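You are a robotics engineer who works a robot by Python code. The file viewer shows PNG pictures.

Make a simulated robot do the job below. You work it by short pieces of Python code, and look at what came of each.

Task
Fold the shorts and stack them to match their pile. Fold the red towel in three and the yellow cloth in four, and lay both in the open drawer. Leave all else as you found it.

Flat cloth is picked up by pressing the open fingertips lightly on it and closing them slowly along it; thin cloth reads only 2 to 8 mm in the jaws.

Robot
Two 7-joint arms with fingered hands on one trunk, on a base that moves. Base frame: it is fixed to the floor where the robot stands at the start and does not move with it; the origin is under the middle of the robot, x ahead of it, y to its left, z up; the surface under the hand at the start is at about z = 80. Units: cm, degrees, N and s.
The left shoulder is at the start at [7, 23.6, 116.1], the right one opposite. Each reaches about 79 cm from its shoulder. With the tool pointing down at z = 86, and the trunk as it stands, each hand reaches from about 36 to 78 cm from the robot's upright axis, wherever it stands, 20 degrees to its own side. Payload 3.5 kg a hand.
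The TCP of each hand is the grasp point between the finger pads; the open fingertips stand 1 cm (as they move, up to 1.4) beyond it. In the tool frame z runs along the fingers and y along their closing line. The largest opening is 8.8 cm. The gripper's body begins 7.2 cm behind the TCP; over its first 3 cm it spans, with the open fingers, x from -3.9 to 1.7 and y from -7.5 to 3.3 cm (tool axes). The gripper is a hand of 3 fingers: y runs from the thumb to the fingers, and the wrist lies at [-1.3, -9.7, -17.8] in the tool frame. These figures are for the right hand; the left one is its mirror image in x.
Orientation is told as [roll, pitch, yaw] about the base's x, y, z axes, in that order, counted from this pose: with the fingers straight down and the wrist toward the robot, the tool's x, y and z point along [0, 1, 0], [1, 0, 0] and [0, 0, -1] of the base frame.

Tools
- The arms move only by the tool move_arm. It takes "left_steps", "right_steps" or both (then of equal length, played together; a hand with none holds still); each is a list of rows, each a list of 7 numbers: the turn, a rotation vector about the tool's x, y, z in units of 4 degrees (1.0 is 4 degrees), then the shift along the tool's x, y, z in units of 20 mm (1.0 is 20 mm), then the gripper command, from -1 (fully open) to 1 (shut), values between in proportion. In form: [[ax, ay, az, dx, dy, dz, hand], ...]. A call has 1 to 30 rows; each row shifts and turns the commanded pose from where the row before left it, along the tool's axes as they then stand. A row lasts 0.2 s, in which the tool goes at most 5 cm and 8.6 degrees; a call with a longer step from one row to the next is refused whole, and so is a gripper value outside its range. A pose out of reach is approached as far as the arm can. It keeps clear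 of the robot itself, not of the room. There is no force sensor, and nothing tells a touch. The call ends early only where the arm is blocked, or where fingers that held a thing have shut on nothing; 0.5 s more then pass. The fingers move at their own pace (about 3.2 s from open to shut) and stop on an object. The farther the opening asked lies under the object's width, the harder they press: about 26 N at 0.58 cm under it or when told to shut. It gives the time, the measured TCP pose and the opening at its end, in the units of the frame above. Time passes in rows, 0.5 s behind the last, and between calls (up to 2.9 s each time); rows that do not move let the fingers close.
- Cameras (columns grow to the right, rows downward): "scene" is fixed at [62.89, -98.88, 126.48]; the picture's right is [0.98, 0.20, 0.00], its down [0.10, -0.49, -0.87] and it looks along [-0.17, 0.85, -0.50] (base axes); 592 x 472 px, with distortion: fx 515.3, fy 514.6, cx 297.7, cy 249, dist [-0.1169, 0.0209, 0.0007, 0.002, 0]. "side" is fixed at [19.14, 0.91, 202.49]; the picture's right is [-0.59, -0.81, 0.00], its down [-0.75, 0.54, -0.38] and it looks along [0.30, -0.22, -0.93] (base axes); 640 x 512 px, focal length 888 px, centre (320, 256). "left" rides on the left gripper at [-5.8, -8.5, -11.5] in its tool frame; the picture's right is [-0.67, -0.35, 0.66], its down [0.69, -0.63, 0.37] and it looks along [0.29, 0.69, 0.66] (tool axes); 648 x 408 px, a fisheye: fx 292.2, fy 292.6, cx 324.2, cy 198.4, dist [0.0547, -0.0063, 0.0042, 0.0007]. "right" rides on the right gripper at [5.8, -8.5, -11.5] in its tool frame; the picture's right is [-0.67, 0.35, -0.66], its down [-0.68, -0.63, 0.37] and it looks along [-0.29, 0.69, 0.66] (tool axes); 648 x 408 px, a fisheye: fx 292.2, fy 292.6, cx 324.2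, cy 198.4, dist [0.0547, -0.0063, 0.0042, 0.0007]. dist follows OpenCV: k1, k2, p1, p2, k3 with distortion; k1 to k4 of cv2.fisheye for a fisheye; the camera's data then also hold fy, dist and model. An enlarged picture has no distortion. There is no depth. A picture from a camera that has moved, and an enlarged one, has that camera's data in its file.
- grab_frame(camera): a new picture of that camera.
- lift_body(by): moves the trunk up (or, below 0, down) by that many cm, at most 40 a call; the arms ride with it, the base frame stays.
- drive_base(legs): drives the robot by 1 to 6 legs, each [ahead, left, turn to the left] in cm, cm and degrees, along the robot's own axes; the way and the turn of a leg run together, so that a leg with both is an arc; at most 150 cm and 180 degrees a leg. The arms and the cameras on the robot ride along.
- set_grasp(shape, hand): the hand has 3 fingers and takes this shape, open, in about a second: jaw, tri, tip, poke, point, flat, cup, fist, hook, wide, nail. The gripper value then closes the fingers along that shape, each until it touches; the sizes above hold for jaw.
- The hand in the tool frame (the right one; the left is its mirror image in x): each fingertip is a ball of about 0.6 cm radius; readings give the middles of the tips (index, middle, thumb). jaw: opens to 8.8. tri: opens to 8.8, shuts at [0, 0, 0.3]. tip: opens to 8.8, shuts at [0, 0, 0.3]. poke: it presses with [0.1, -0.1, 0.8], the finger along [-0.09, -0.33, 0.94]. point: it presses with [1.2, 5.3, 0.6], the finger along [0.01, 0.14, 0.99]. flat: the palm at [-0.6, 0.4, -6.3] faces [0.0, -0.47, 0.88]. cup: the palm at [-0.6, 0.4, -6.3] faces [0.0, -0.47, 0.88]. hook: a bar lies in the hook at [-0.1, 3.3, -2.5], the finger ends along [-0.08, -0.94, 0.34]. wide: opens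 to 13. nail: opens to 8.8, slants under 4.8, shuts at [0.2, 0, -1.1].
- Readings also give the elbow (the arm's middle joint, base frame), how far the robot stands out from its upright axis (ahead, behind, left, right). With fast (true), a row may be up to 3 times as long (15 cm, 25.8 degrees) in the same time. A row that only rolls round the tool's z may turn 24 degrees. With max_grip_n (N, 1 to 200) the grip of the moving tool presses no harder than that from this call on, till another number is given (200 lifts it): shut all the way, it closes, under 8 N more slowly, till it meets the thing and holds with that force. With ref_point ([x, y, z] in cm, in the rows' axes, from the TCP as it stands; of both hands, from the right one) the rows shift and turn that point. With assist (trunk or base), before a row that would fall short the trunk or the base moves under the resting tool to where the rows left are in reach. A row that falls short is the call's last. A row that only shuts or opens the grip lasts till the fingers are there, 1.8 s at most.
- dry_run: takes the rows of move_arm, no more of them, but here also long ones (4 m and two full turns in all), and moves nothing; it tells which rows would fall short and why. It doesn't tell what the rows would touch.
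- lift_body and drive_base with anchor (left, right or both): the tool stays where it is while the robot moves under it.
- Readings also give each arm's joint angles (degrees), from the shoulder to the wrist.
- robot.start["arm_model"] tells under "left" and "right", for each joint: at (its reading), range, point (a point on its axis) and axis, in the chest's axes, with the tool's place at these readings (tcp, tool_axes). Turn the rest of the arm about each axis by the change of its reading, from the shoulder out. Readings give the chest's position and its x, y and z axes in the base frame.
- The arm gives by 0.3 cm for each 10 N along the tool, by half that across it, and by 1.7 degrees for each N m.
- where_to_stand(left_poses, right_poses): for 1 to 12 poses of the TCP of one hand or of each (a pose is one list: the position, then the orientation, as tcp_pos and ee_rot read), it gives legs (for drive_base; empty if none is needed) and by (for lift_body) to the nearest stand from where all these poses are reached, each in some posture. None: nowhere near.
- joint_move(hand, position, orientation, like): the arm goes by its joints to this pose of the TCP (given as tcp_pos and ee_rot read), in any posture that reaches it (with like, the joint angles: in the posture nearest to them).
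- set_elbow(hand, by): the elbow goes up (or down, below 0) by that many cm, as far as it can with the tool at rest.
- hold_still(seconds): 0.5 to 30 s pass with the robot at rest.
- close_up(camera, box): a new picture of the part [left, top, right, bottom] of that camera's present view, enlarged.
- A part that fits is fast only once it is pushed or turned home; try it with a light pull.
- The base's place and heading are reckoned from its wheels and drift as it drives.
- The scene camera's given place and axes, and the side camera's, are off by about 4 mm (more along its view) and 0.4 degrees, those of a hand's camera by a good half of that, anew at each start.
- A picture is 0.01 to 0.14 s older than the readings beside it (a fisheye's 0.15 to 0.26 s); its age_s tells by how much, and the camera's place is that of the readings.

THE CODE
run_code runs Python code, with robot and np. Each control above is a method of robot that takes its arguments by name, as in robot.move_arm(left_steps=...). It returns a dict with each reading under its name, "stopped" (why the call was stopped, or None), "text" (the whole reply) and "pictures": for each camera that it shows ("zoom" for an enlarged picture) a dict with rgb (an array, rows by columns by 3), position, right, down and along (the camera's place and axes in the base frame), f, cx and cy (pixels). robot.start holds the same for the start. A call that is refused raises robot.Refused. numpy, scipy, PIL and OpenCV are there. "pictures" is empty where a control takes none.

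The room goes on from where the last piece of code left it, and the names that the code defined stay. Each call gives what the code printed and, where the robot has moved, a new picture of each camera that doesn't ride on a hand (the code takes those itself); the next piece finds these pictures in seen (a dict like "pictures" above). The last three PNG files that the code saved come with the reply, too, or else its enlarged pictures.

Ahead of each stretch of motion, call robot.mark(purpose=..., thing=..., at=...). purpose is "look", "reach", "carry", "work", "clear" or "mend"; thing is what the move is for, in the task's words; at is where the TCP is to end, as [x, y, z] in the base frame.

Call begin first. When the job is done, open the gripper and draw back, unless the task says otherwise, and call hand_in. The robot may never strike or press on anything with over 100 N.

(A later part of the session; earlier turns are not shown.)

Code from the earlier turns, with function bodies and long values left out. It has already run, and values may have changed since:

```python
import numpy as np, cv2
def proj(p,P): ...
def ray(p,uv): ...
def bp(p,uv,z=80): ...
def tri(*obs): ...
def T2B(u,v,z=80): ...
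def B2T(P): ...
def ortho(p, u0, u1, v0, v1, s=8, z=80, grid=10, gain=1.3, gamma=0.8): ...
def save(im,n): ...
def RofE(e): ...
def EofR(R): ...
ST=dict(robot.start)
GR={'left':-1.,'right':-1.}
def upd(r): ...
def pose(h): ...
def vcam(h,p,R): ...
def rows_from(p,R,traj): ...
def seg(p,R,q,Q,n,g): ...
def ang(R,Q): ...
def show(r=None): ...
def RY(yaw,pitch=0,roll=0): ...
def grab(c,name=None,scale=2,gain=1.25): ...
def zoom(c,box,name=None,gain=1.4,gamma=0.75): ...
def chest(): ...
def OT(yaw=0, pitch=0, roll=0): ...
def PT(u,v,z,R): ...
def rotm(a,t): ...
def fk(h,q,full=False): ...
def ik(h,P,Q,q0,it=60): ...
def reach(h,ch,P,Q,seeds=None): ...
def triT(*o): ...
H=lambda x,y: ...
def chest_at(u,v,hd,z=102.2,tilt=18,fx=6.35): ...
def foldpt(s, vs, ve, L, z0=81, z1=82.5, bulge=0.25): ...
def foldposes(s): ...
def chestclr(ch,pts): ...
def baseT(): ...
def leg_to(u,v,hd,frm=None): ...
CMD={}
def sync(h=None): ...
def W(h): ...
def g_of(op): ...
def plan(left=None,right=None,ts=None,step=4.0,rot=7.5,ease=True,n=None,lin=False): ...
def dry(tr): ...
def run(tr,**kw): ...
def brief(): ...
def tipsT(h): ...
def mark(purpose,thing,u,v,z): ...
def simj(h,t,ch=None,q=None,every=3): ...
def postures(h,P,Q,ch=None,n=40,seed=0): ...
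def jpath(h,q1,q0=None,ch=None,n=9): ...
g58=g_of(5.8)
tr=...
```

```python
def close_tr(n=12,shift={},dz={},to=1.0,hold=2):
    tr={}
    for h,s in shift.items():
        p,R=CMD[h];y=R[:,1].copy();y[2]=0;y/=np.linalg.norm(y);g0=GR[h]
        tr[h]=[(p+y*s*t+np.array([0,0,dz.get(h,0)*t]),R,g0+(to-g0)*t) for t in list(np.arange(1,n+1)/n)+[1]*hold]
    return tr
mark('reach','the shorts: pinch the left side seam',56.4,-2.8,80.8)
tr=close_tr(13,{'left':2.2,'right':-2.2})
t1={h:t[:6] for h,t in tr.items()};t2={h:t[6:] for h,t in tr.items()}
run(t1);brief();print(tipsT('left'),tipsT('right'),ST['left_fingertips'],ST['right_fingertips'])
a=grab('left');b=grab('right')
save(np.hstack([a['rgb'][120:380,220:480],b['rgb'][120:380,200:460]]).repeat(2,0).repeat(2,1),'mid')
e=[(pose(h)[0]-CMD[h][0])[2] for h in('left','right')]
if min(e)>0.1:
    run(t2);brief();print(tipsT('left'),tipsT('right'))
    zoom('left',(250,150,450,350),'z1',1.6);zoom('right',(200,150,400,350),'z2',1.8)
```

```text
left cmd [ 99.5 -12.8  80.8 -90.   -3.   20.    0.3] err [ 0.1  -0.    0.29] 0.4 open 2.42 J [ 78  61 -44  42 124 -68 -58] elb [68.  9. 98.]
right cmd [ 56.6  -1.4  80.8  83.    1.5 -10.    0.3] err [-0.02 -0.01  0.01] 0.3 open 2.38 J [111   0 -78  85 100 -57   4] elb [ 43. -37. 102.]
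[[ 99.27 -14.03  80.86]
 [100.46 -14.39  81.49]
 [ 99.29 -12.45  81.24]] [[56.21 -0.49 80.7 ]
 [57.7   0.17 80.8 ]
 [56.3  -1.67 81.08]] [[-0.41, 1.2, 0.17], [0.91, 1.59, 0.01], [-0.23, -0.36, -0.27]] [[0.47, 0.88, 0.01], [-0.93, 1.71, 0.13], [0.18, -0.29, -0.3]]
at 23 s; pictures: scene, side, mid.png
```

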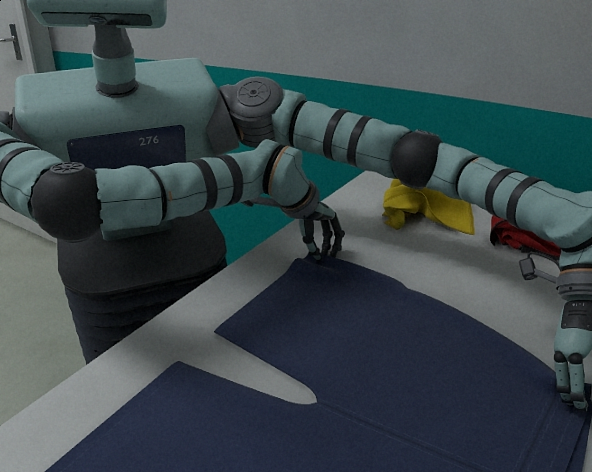

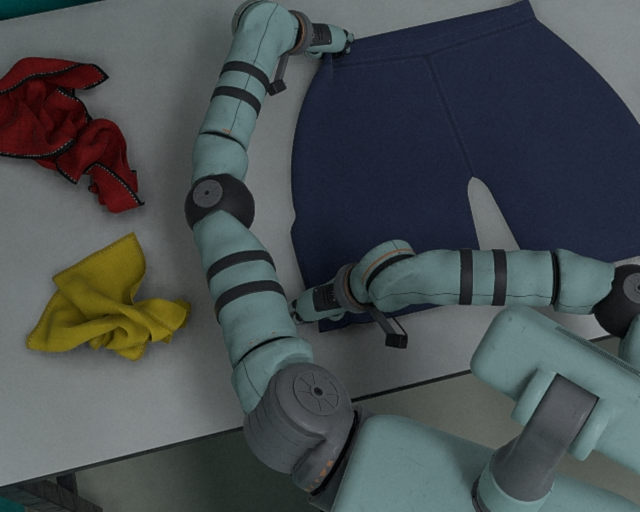

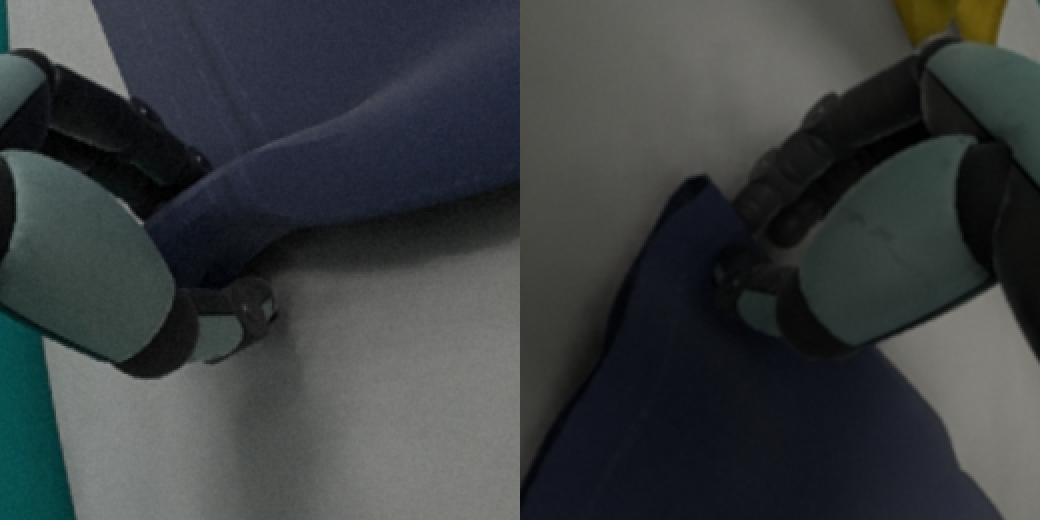

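```python
tr=close_tr(5,{'left':0.3,'right':-0.3},hold=2)
run(tr);brief();print(tipsT('left'),tipsT('right'))
a=zoom('left',(250,150,450,350),'z1',1.6);b=zoom('right',(200,150,400,350),'z2',2.0);c=zoom('scene',(270,210,370,290),'z3',2.0)
```

```text
left cmd [ 99.5 -13.1  80.8 -90.   -3.   20.    1. ] err [0.02 0.15 0.51] 0.3 open 0.62 J [ 78  61 -44  42 124 -69 -58] elb [68.  9. 98.]
right cmd [ 56.5  -1.7  80.8  83.    1.5 -10.    1. ] err [-0.19  0.06  0.24] 0.3 open 0.51 J [111   1 -78  86 100 -57   4] elb [ 43. -37. 102.]
[[ 99.12 -13.9   80.96]
 [100.53 -13.73  81.47]
 [ 99.39 -12.7   81.23]] [[56.07 -0.86 80.73]
 [57.31 -1.06 81.01]
 [56.3  -1.94 81.08]]
at 27 s; pictures: scene, side, z1.png, z2.png, z3.png
```

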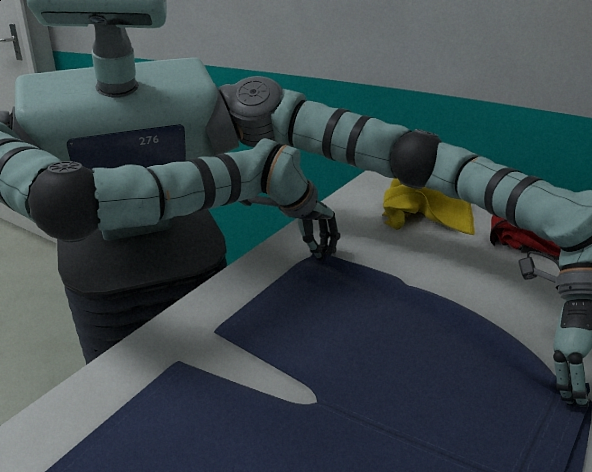

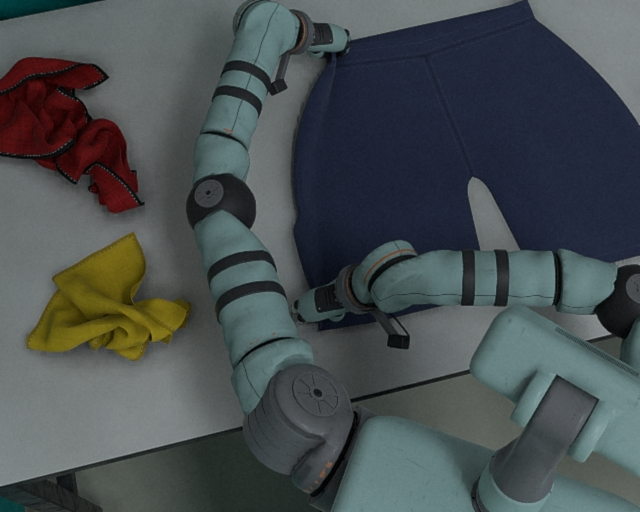

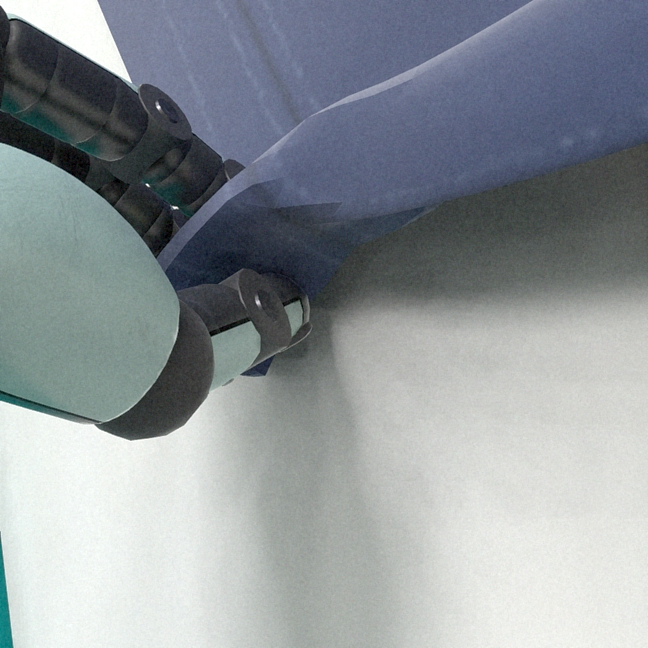

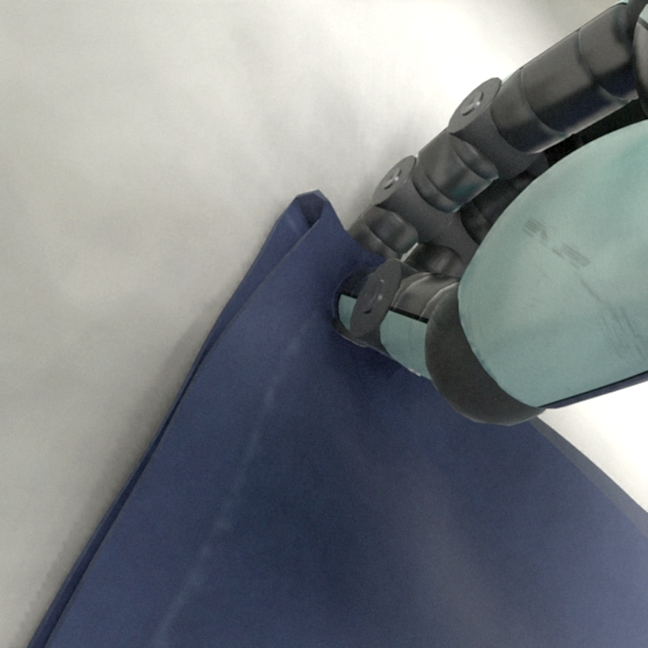

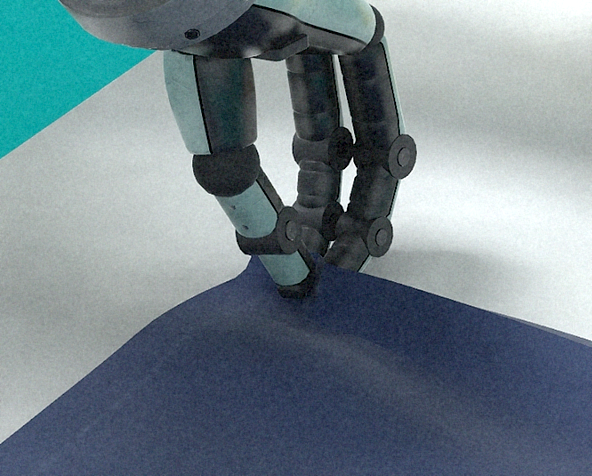

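```python
def arc(s,c,L,z0=81.0,z1=82.0,bulge=0.35):
    a=np.pi*s;x,y=np.cos(a),np.sin(a);k=(1-bulge)/(abs(x)+y)+bulge
    return c+L*x*k,z0+(z1-z0)*s+L*y*k
def fw(s):
    vl,zl=arc(s,-29.3,14.3);vr,zr=arc(s,-30.4,29.2)
    return (99.5+.5*s,vl,zl,-90,-3+13*s,20+25*min(1,s*1.6),1),(56.5+1.2*s,vr,zr,83-13*min(1,2*s),1.5-26*s,-10-10*np.sin(np.pi*s),1)
ss=[.08,.2,.32,.44]
tr=plan(left=[fw(s)[0] for s in ss],right=[fw(s)[1] for s in ss],step=2.5)
print(np.round([fw(s)[0] for s in ss],1),np.round([fw(s)[1] for s in ss],1))
chB=chest_at(15.5,-24,-36)
for s in(.44,.5,.6,.7,.8,.9,1):
    o=[]
    for h,w in zip(('left','right'),fw(s)):
        q,e,pts=reach(h,chB,T2B(*w[:3]),OT(*w[3:6]),[ST[h+'_joint angles']]);o+=[q.round(),round(e,1)]
    print(s,*o)
if dry(tr):
    mark('work','the shorts: fold lengthwise',57,-26,106)
    run(tr);brief();a=grab('left','left');b=grab('right','right')
```

```text
[[ 99.5 -17.1  84.2 -90.   -2.   23.2   1. ]
 [ 99.6 -19.9  88.1 -90.   -0.4  28.    1. ]
 [ 99.7 -23.   91.2 -90.    1.2  32.8   1. ]
 [ 99.7 -26.9  94.2 -90.    2.7  37.6   1. ]] [[ 56.6  -5.4  87.5  80.9  -0.6 -12.5   1. ]
 [ 56.7 -11.1  95.2  77.8  -3.7 -15.9   1. ]
 [ 56.9 -17.6 101.6  74.7  -6.8 -18.4   1. ]
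 [ 57.  -25.4 107.4  71.6  -9.9 -19.8   1. ]]
0.44 [ 79.  82. -45.  70. 112. -62. -46.] 0.0 [130.  23. -59.  96. 112. -64.  17.] 0.0
0.5 [ 83.  80. -48.  70. 107. -62. -42.] 0.0 [129.  31. -57.  97. 119. -66.  13.] 0.0
0.6 [ 84.  76. -52.  72.  97. -56. -38.] 0.0 [117.  42. -57. 106. 118. -60.   3.] 0.0
0.7 [ 85.  71. -55.  70.  91. -54. -36.] 0.0 [106.  49. -57. 109. 121. -56. -11.] 0.0
0.8 [ 86.  66. -58.  66.  87. -52. -35.] 0.0 [ 95.  54. -56. 107. 128. -55. -27.] 0.0
0.9 [ 87.  61. -60.  61.  84. -50. -34.] 0.0 [ 85.  55. -56. 101. 137. -57. -43.] 0.0
1 [ 87.  54. -63.  54.  81. -47. -36.] 0.0 [ 76.  52. -55.  88. 147. -65. -59.] 0.0
16 rows: every row is in reach
left cmd [ 99.7 -26.9  94.2 -90.    2.7  37.6   1. ] err [0.01 0.06 0.1 ] 0.2 open 0.12 J [100  52 -57  45 101 -62 -41] elb [ 68.   1. 105.]
right cmd [ 57.  -25.4 107.4  71.6  -9.9 -19.8   1. ] err [0.01 0.02 0.09] 0.4 open 0.12 J [117  47 -54 104 127 -71   0] elb [ 31. -56. 112.]
at 32 s; pictures: scene, side, left.png, right.png
```

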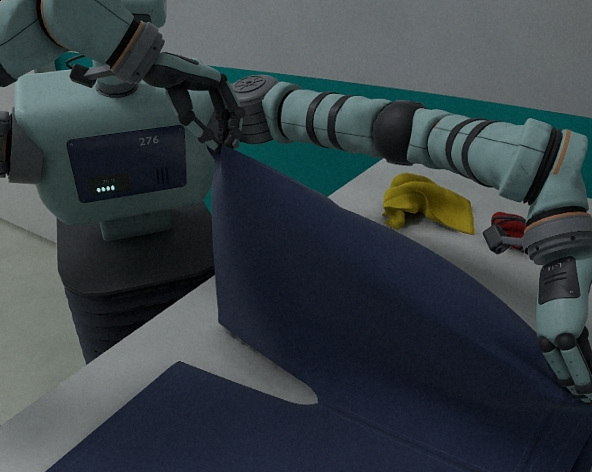

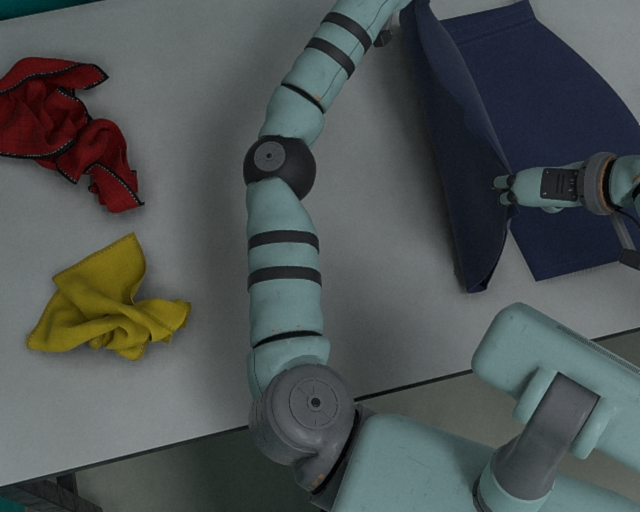

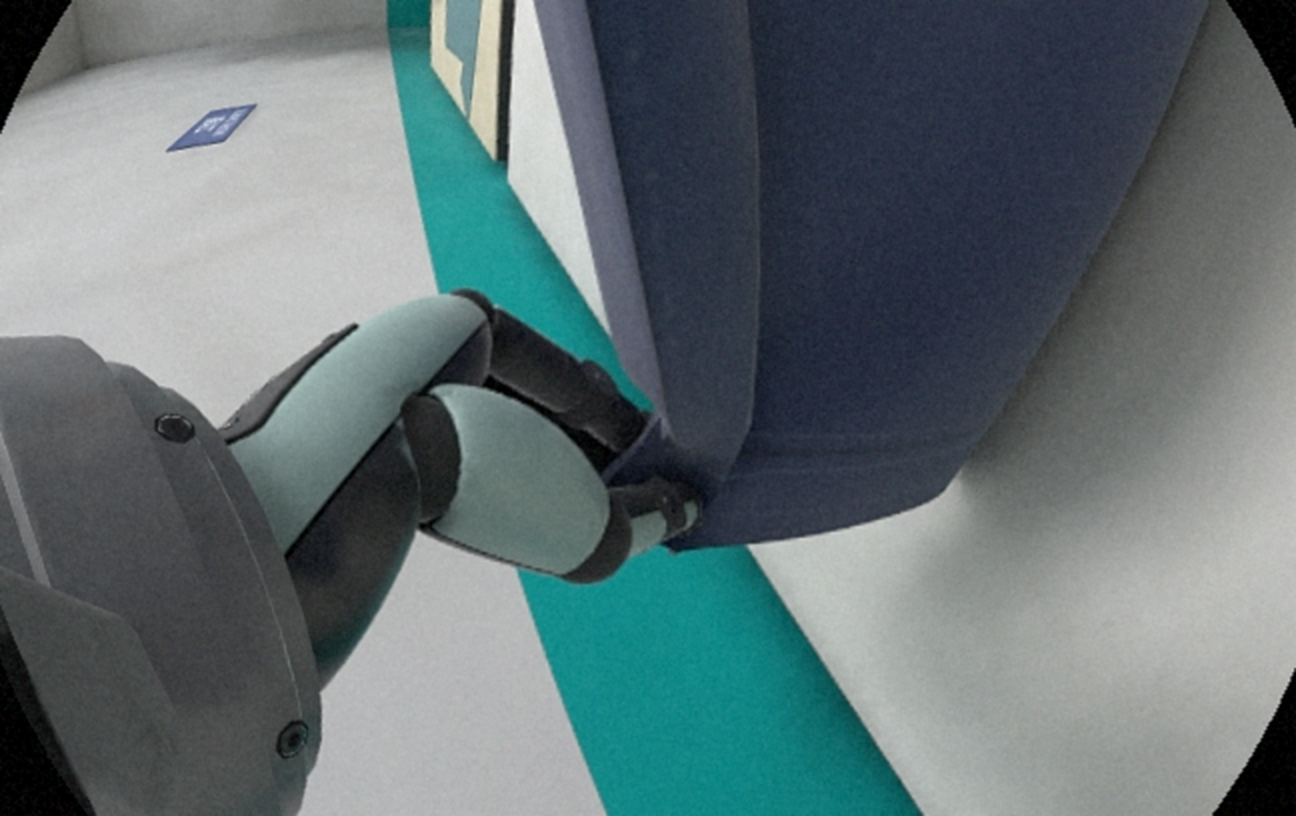

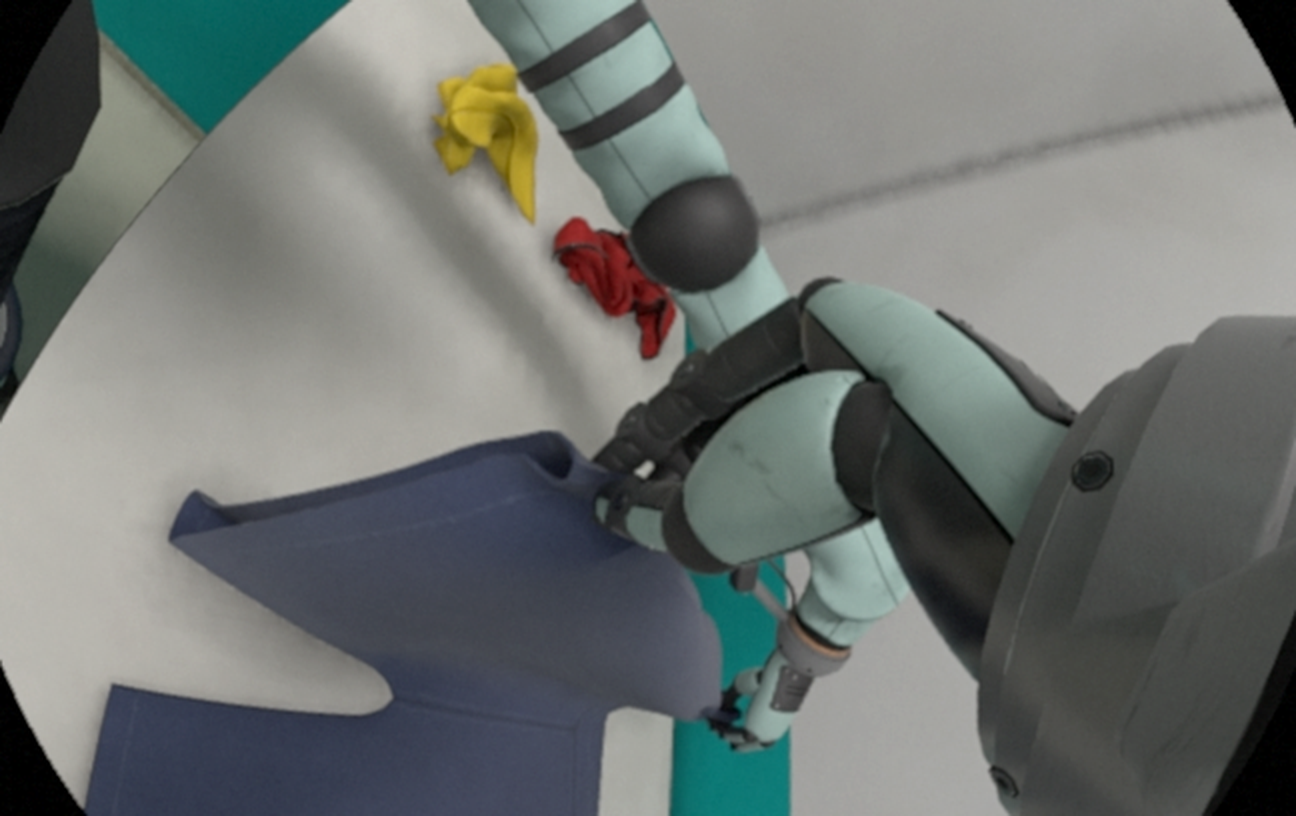

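```python
L=leg_to(15.8,-24,-35);print(L)
r=upd(robot.drive_base(legs=[L],anchor='both'));print(r['stopped'],baseT());brief()
b=grab('right','right');a=grab('left')
save(ortho(b,45,110,-75,-15,13,z=80.3,grid=5),'o1')
```

```text
[10.07, -13.05, -1.9]
None [ 15.7  -23.83 -35.2 ]
left cmd [ 99.7 -26.9  94.2 -90.    2.7  37.6   1. ] err [-0.11  0.48  0.18] 0.2 open 0.12 J [ 81  84 -51  72 114 -59 -46] elb [ 67.   0. 105.]
right cmd [ 57.  -25.4 107.4  71.6  -9.9 -19.8   1. ] err [0.02 0.41 0.1 ] 0.4 open 0.12 J [132  25 -61  98 112 -62  18] elb [ 37. -61. 117.]
at 37 s; pictures: scene, side, right.png, o1.png
```

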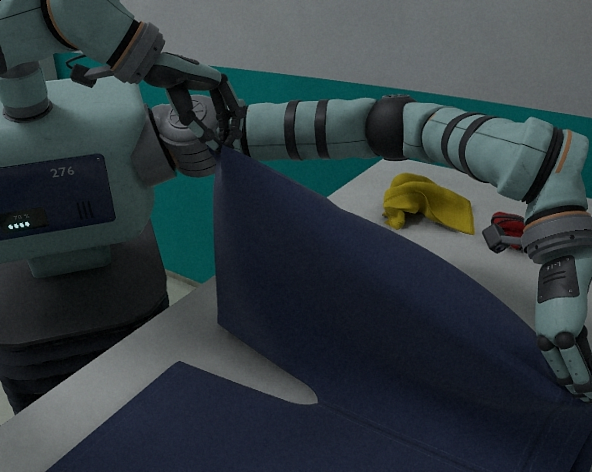

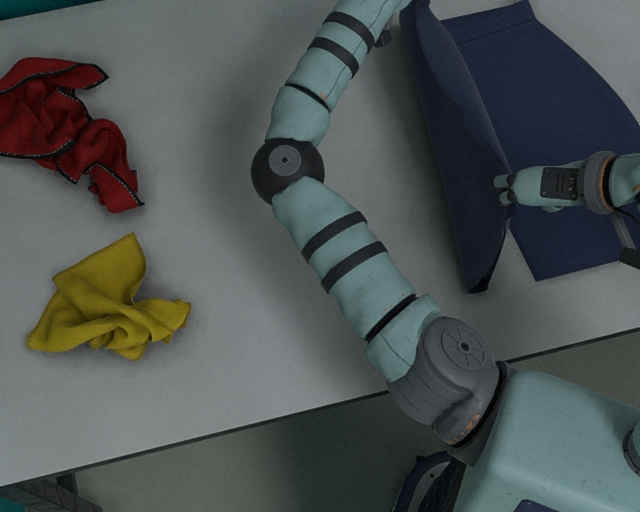

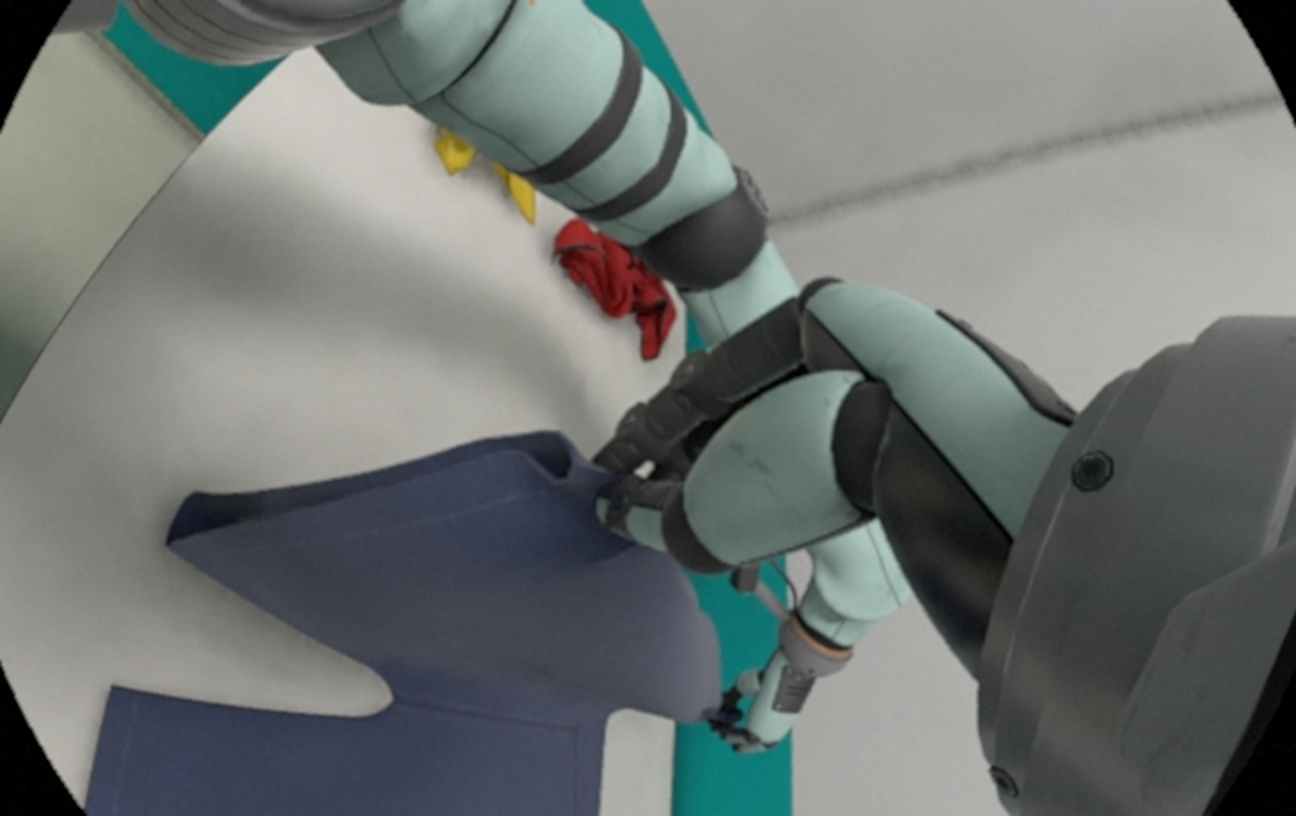

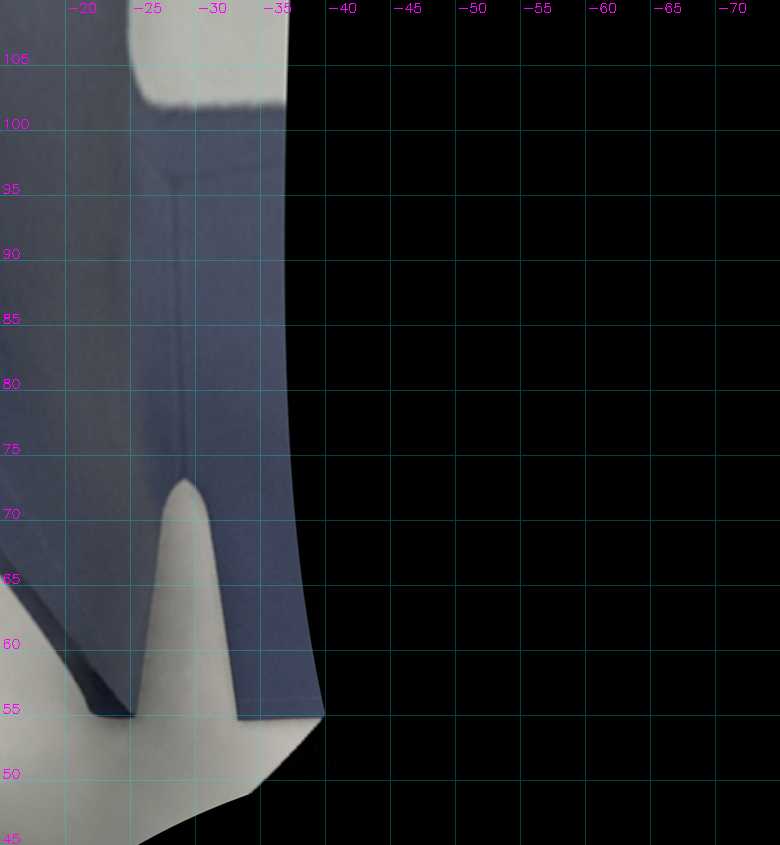

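```python
sync()
Lw=[(99.8,-28.6,95.5,-90,3.5,40,1),(99.9,-31,95,-90,4.5,42,1),(100,-35,92,-90,6,44,1),(100.1,-39,87.7,-90,8,45,1),(100.2,-42,84.2,-90,9,45,1)]
Rw=[(57.1,-30,110.2,70,-12,-20,1),(57.3,-35,109.6,70,-14,-19,1),(57.6,-43,104,70,-17,-17,1),(57.9,-52,94.7,70,-21,-14,1),(58.2,-58,86.5,70,-24,-11,1)]
tr=plan(left=Lw,right=Rw,step=2.5)
if dry(tr):
    mark('work','the shorts: fold lengthwise',58.2,-60,82.5)
    run(tr);brief();a=grab('left','left');b=grab('right','right')
```

```text
19 rows: every row is in reach
left cmd [100.2 -42.   84.2 -90.    9.   45.    1. ] err [0.08 0.02 0.07] 0.1 open 0.12 J [ 86  57 -59  60  81 -49 -34] elb [ 70. -12. 100.]
right cmd [ 58.2 -58.   86.5  70.  -24.  -11.    1. ] err [0.09 0.03 0.02] 0.1 open 0.12 J [ 73  51 -43  95 137 -69 -44] elb [ 23. -77.  94.]
at 42 s; pictures: scene, side, left.png, right.png
```

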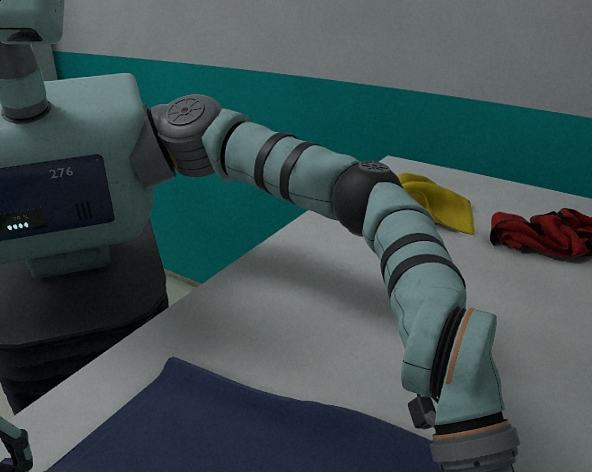

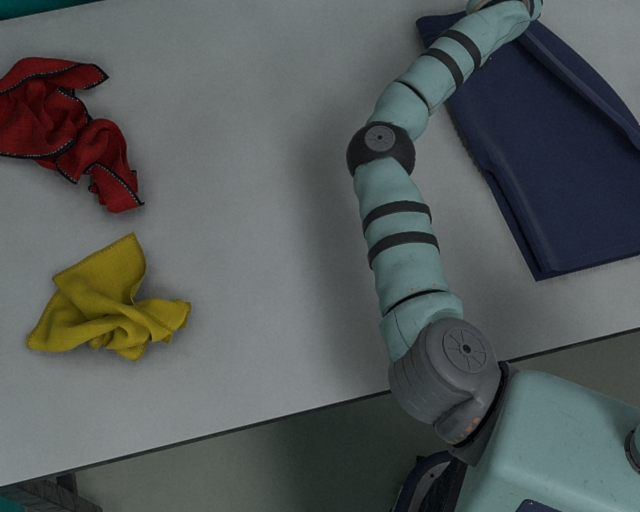

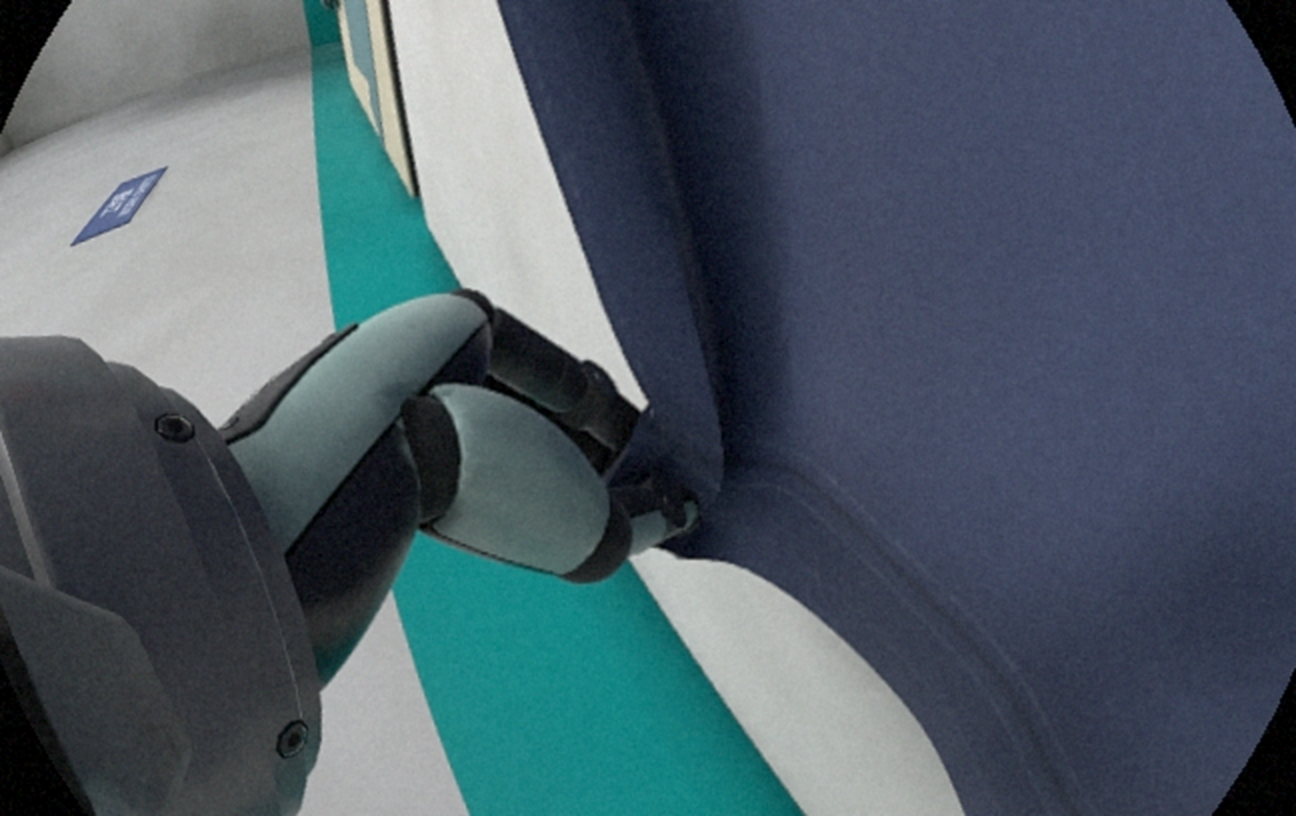

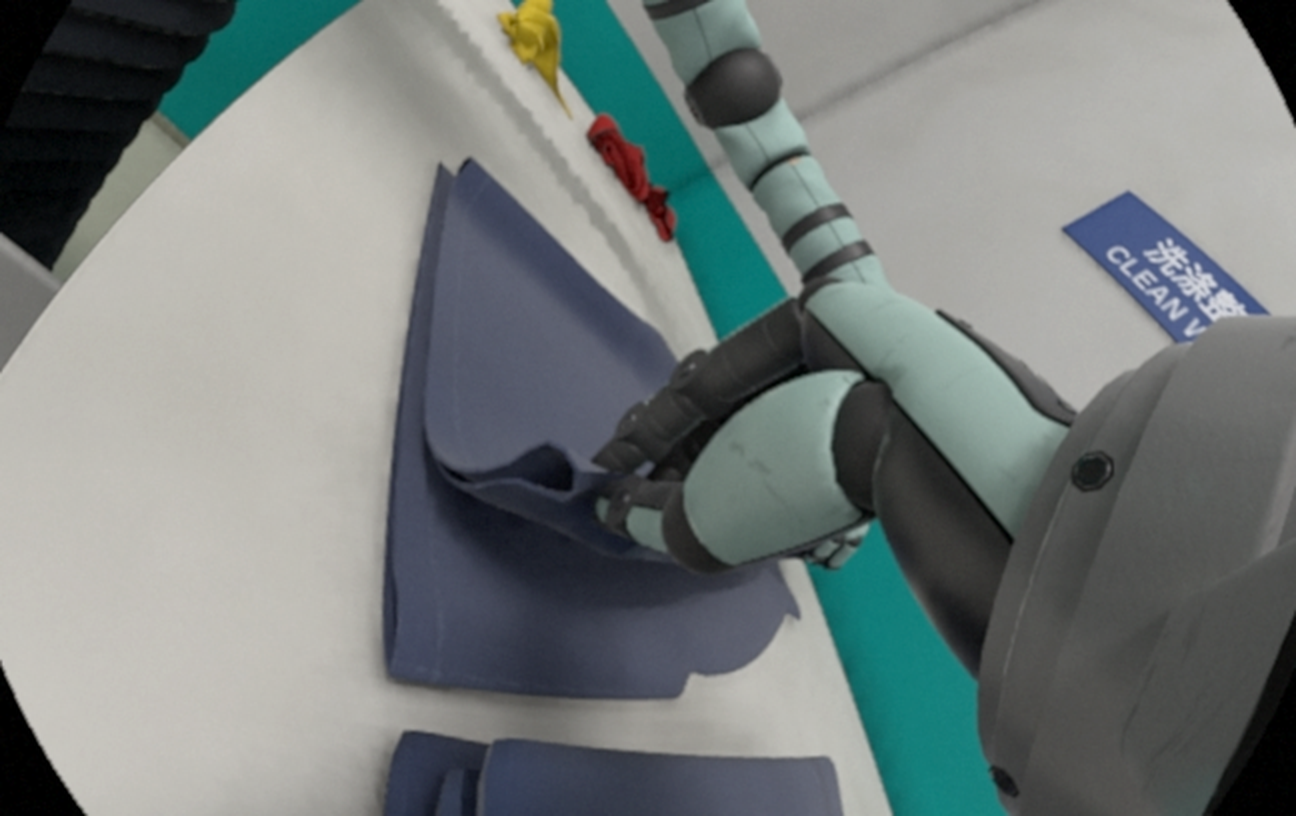

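```python
print('bottom hem corner',B2T(bp(b,[H(391,680)],80.3)),'inseam bottom',B2T(bp(b,[H(441,162)],80.3)),'top inseam',B2T(bp(b,[H(468,158)],81.2)),'notch',B2T(bp(b,[H(680,695),H(692,673)],80.4)),'waist R',B2T(bp(b,[H(800,617)],81)))
print('pile',B2T(bp(b,[H(403,732)],81.5)),B2T(bp(b,[H(497,740),H(830,757)],84.5)),B2T(b['position']))
print(tipsT('right'),tipsT('left'))
zs=zoom('side',(400,0,640,300),'z1',1.7)
save(ortho(zs,50,106,-65,-20,14,z=80.8,grid=5,gain=1.7),'o1')
z=zoom('right',(170,160,400,400),'z2',1.7)
```

```text
bottom hem corner [[ 55.9  -61.68  80.3 ]] inseam bottom [[ 54.53 -33.67  80.3 ]] top inseam [[ 55.73 -32.18  81.2 ]] notch [[ 72.21 -59.29  80.4 ]
 [ 74.17 -57.82  80.4 ]] waist R [[101.15 -47.87  81.  ]]
pile [[ 55.35 -63.3   81.5 ]] [[ 55.16 -64.01  84.5 ]
 [ 80.32 -63.34  84.5 ]] [ 46.72 -66.55  92.29]
[[ 58.07 -57.05  86.37]
 [ 59.41 -57.71  86.65]
 [ 58.26 -58.14  86.28]] [[100.19 -42.62  83.5 ]
 [101.06 -42.59  84.58]
 [100.33 -41.82  84.13]]
at 42 s; pictures: z1.png, o1.png, z2.png
```

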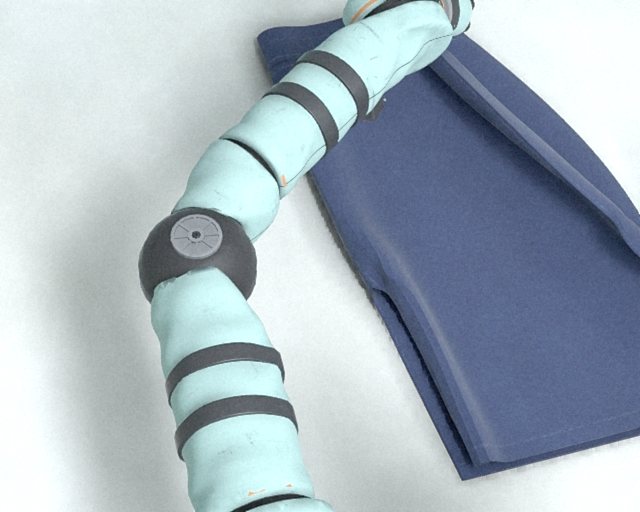

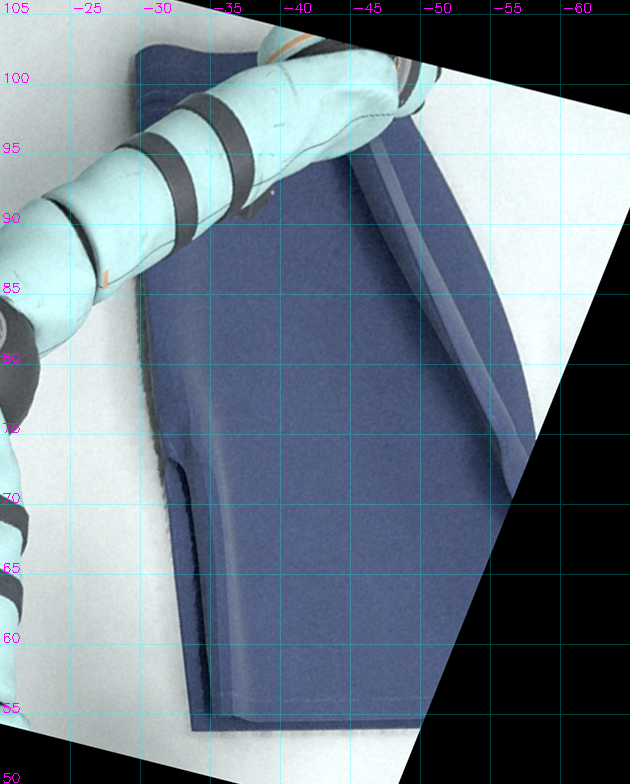

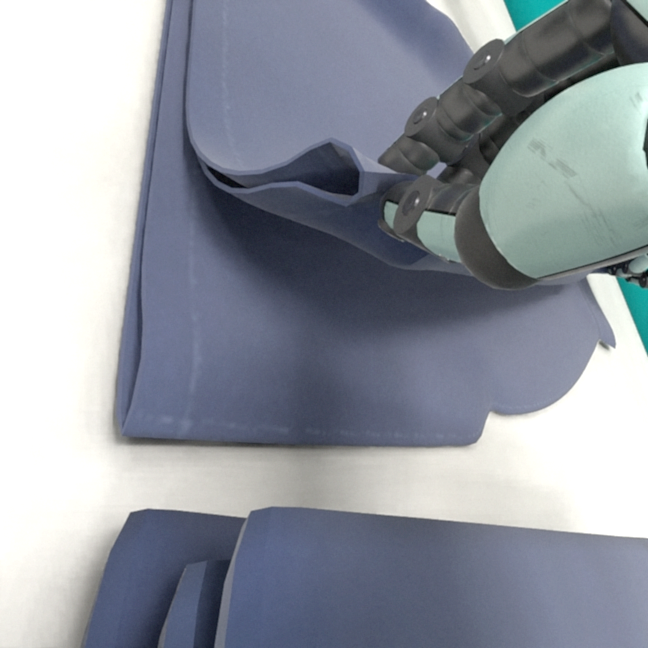

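```python
g3=g_of(3.0);g25=g_of(2.4)
tr=plan(left=[(100.2,-43.6,82.4,-90,16,45,1)],right=[(57.9,-59.9,83.2,70,-14,-11,1)],step=1.2,rot=3)
if dry(tr):
    run(tr);brief()
    mark('clear','the shorts',58,-60,90)
    tr=plan(left=[(100.2,-43.8,82.8,-90,16,45,g_of(4))],right=[(57.9,-59.4,83.5,70,-12,-11,g25)],n=7)
    run(tr);brief()
    a=grab('left','left');b=grab('right','right');zs=zoom('side',(400,0,640,300),'z1',1.7)
```

```text
5 rows: every row is in reach
left cmd [100.2 -43.6  82.4 -90.   16.   45.    1. ] err [ 0.09 -0.08  0.09] 0.2 open 0.12 J [ 89  50 -62  52  80 -54 -36] elb [ 69. -16.  99.]
right cmd [ 57.9 -59.9  83.2  70.  -14.  -11.    1. ] err [ 0.09 -0.02 -0.02] 0.3 open 0.12 J [ 75  52 -48  94 132 -72 -42] elb [ 23. -77.  94.]
left cmd [100.2 -43.8  82.8 -90.   16.   45.    0.1] err [ 0.09 -0.08  0.07] 0.1 open 3.86 J [ 90  50 -62  51  80 -55 -36] elb [ 69. -16. 100.]
right cmd [ 57.9 -59.4  83.5  70.  -12.  -11.    0.5] err [ 0.09 -0.06 -0.03] 0.2 open 2.15 J [ 77  52 -49  95 129 -72 -40] elb [ 23. -77.  95.]
at 45 s; pictures: scene, side, left.png, right.png, z1.png
```

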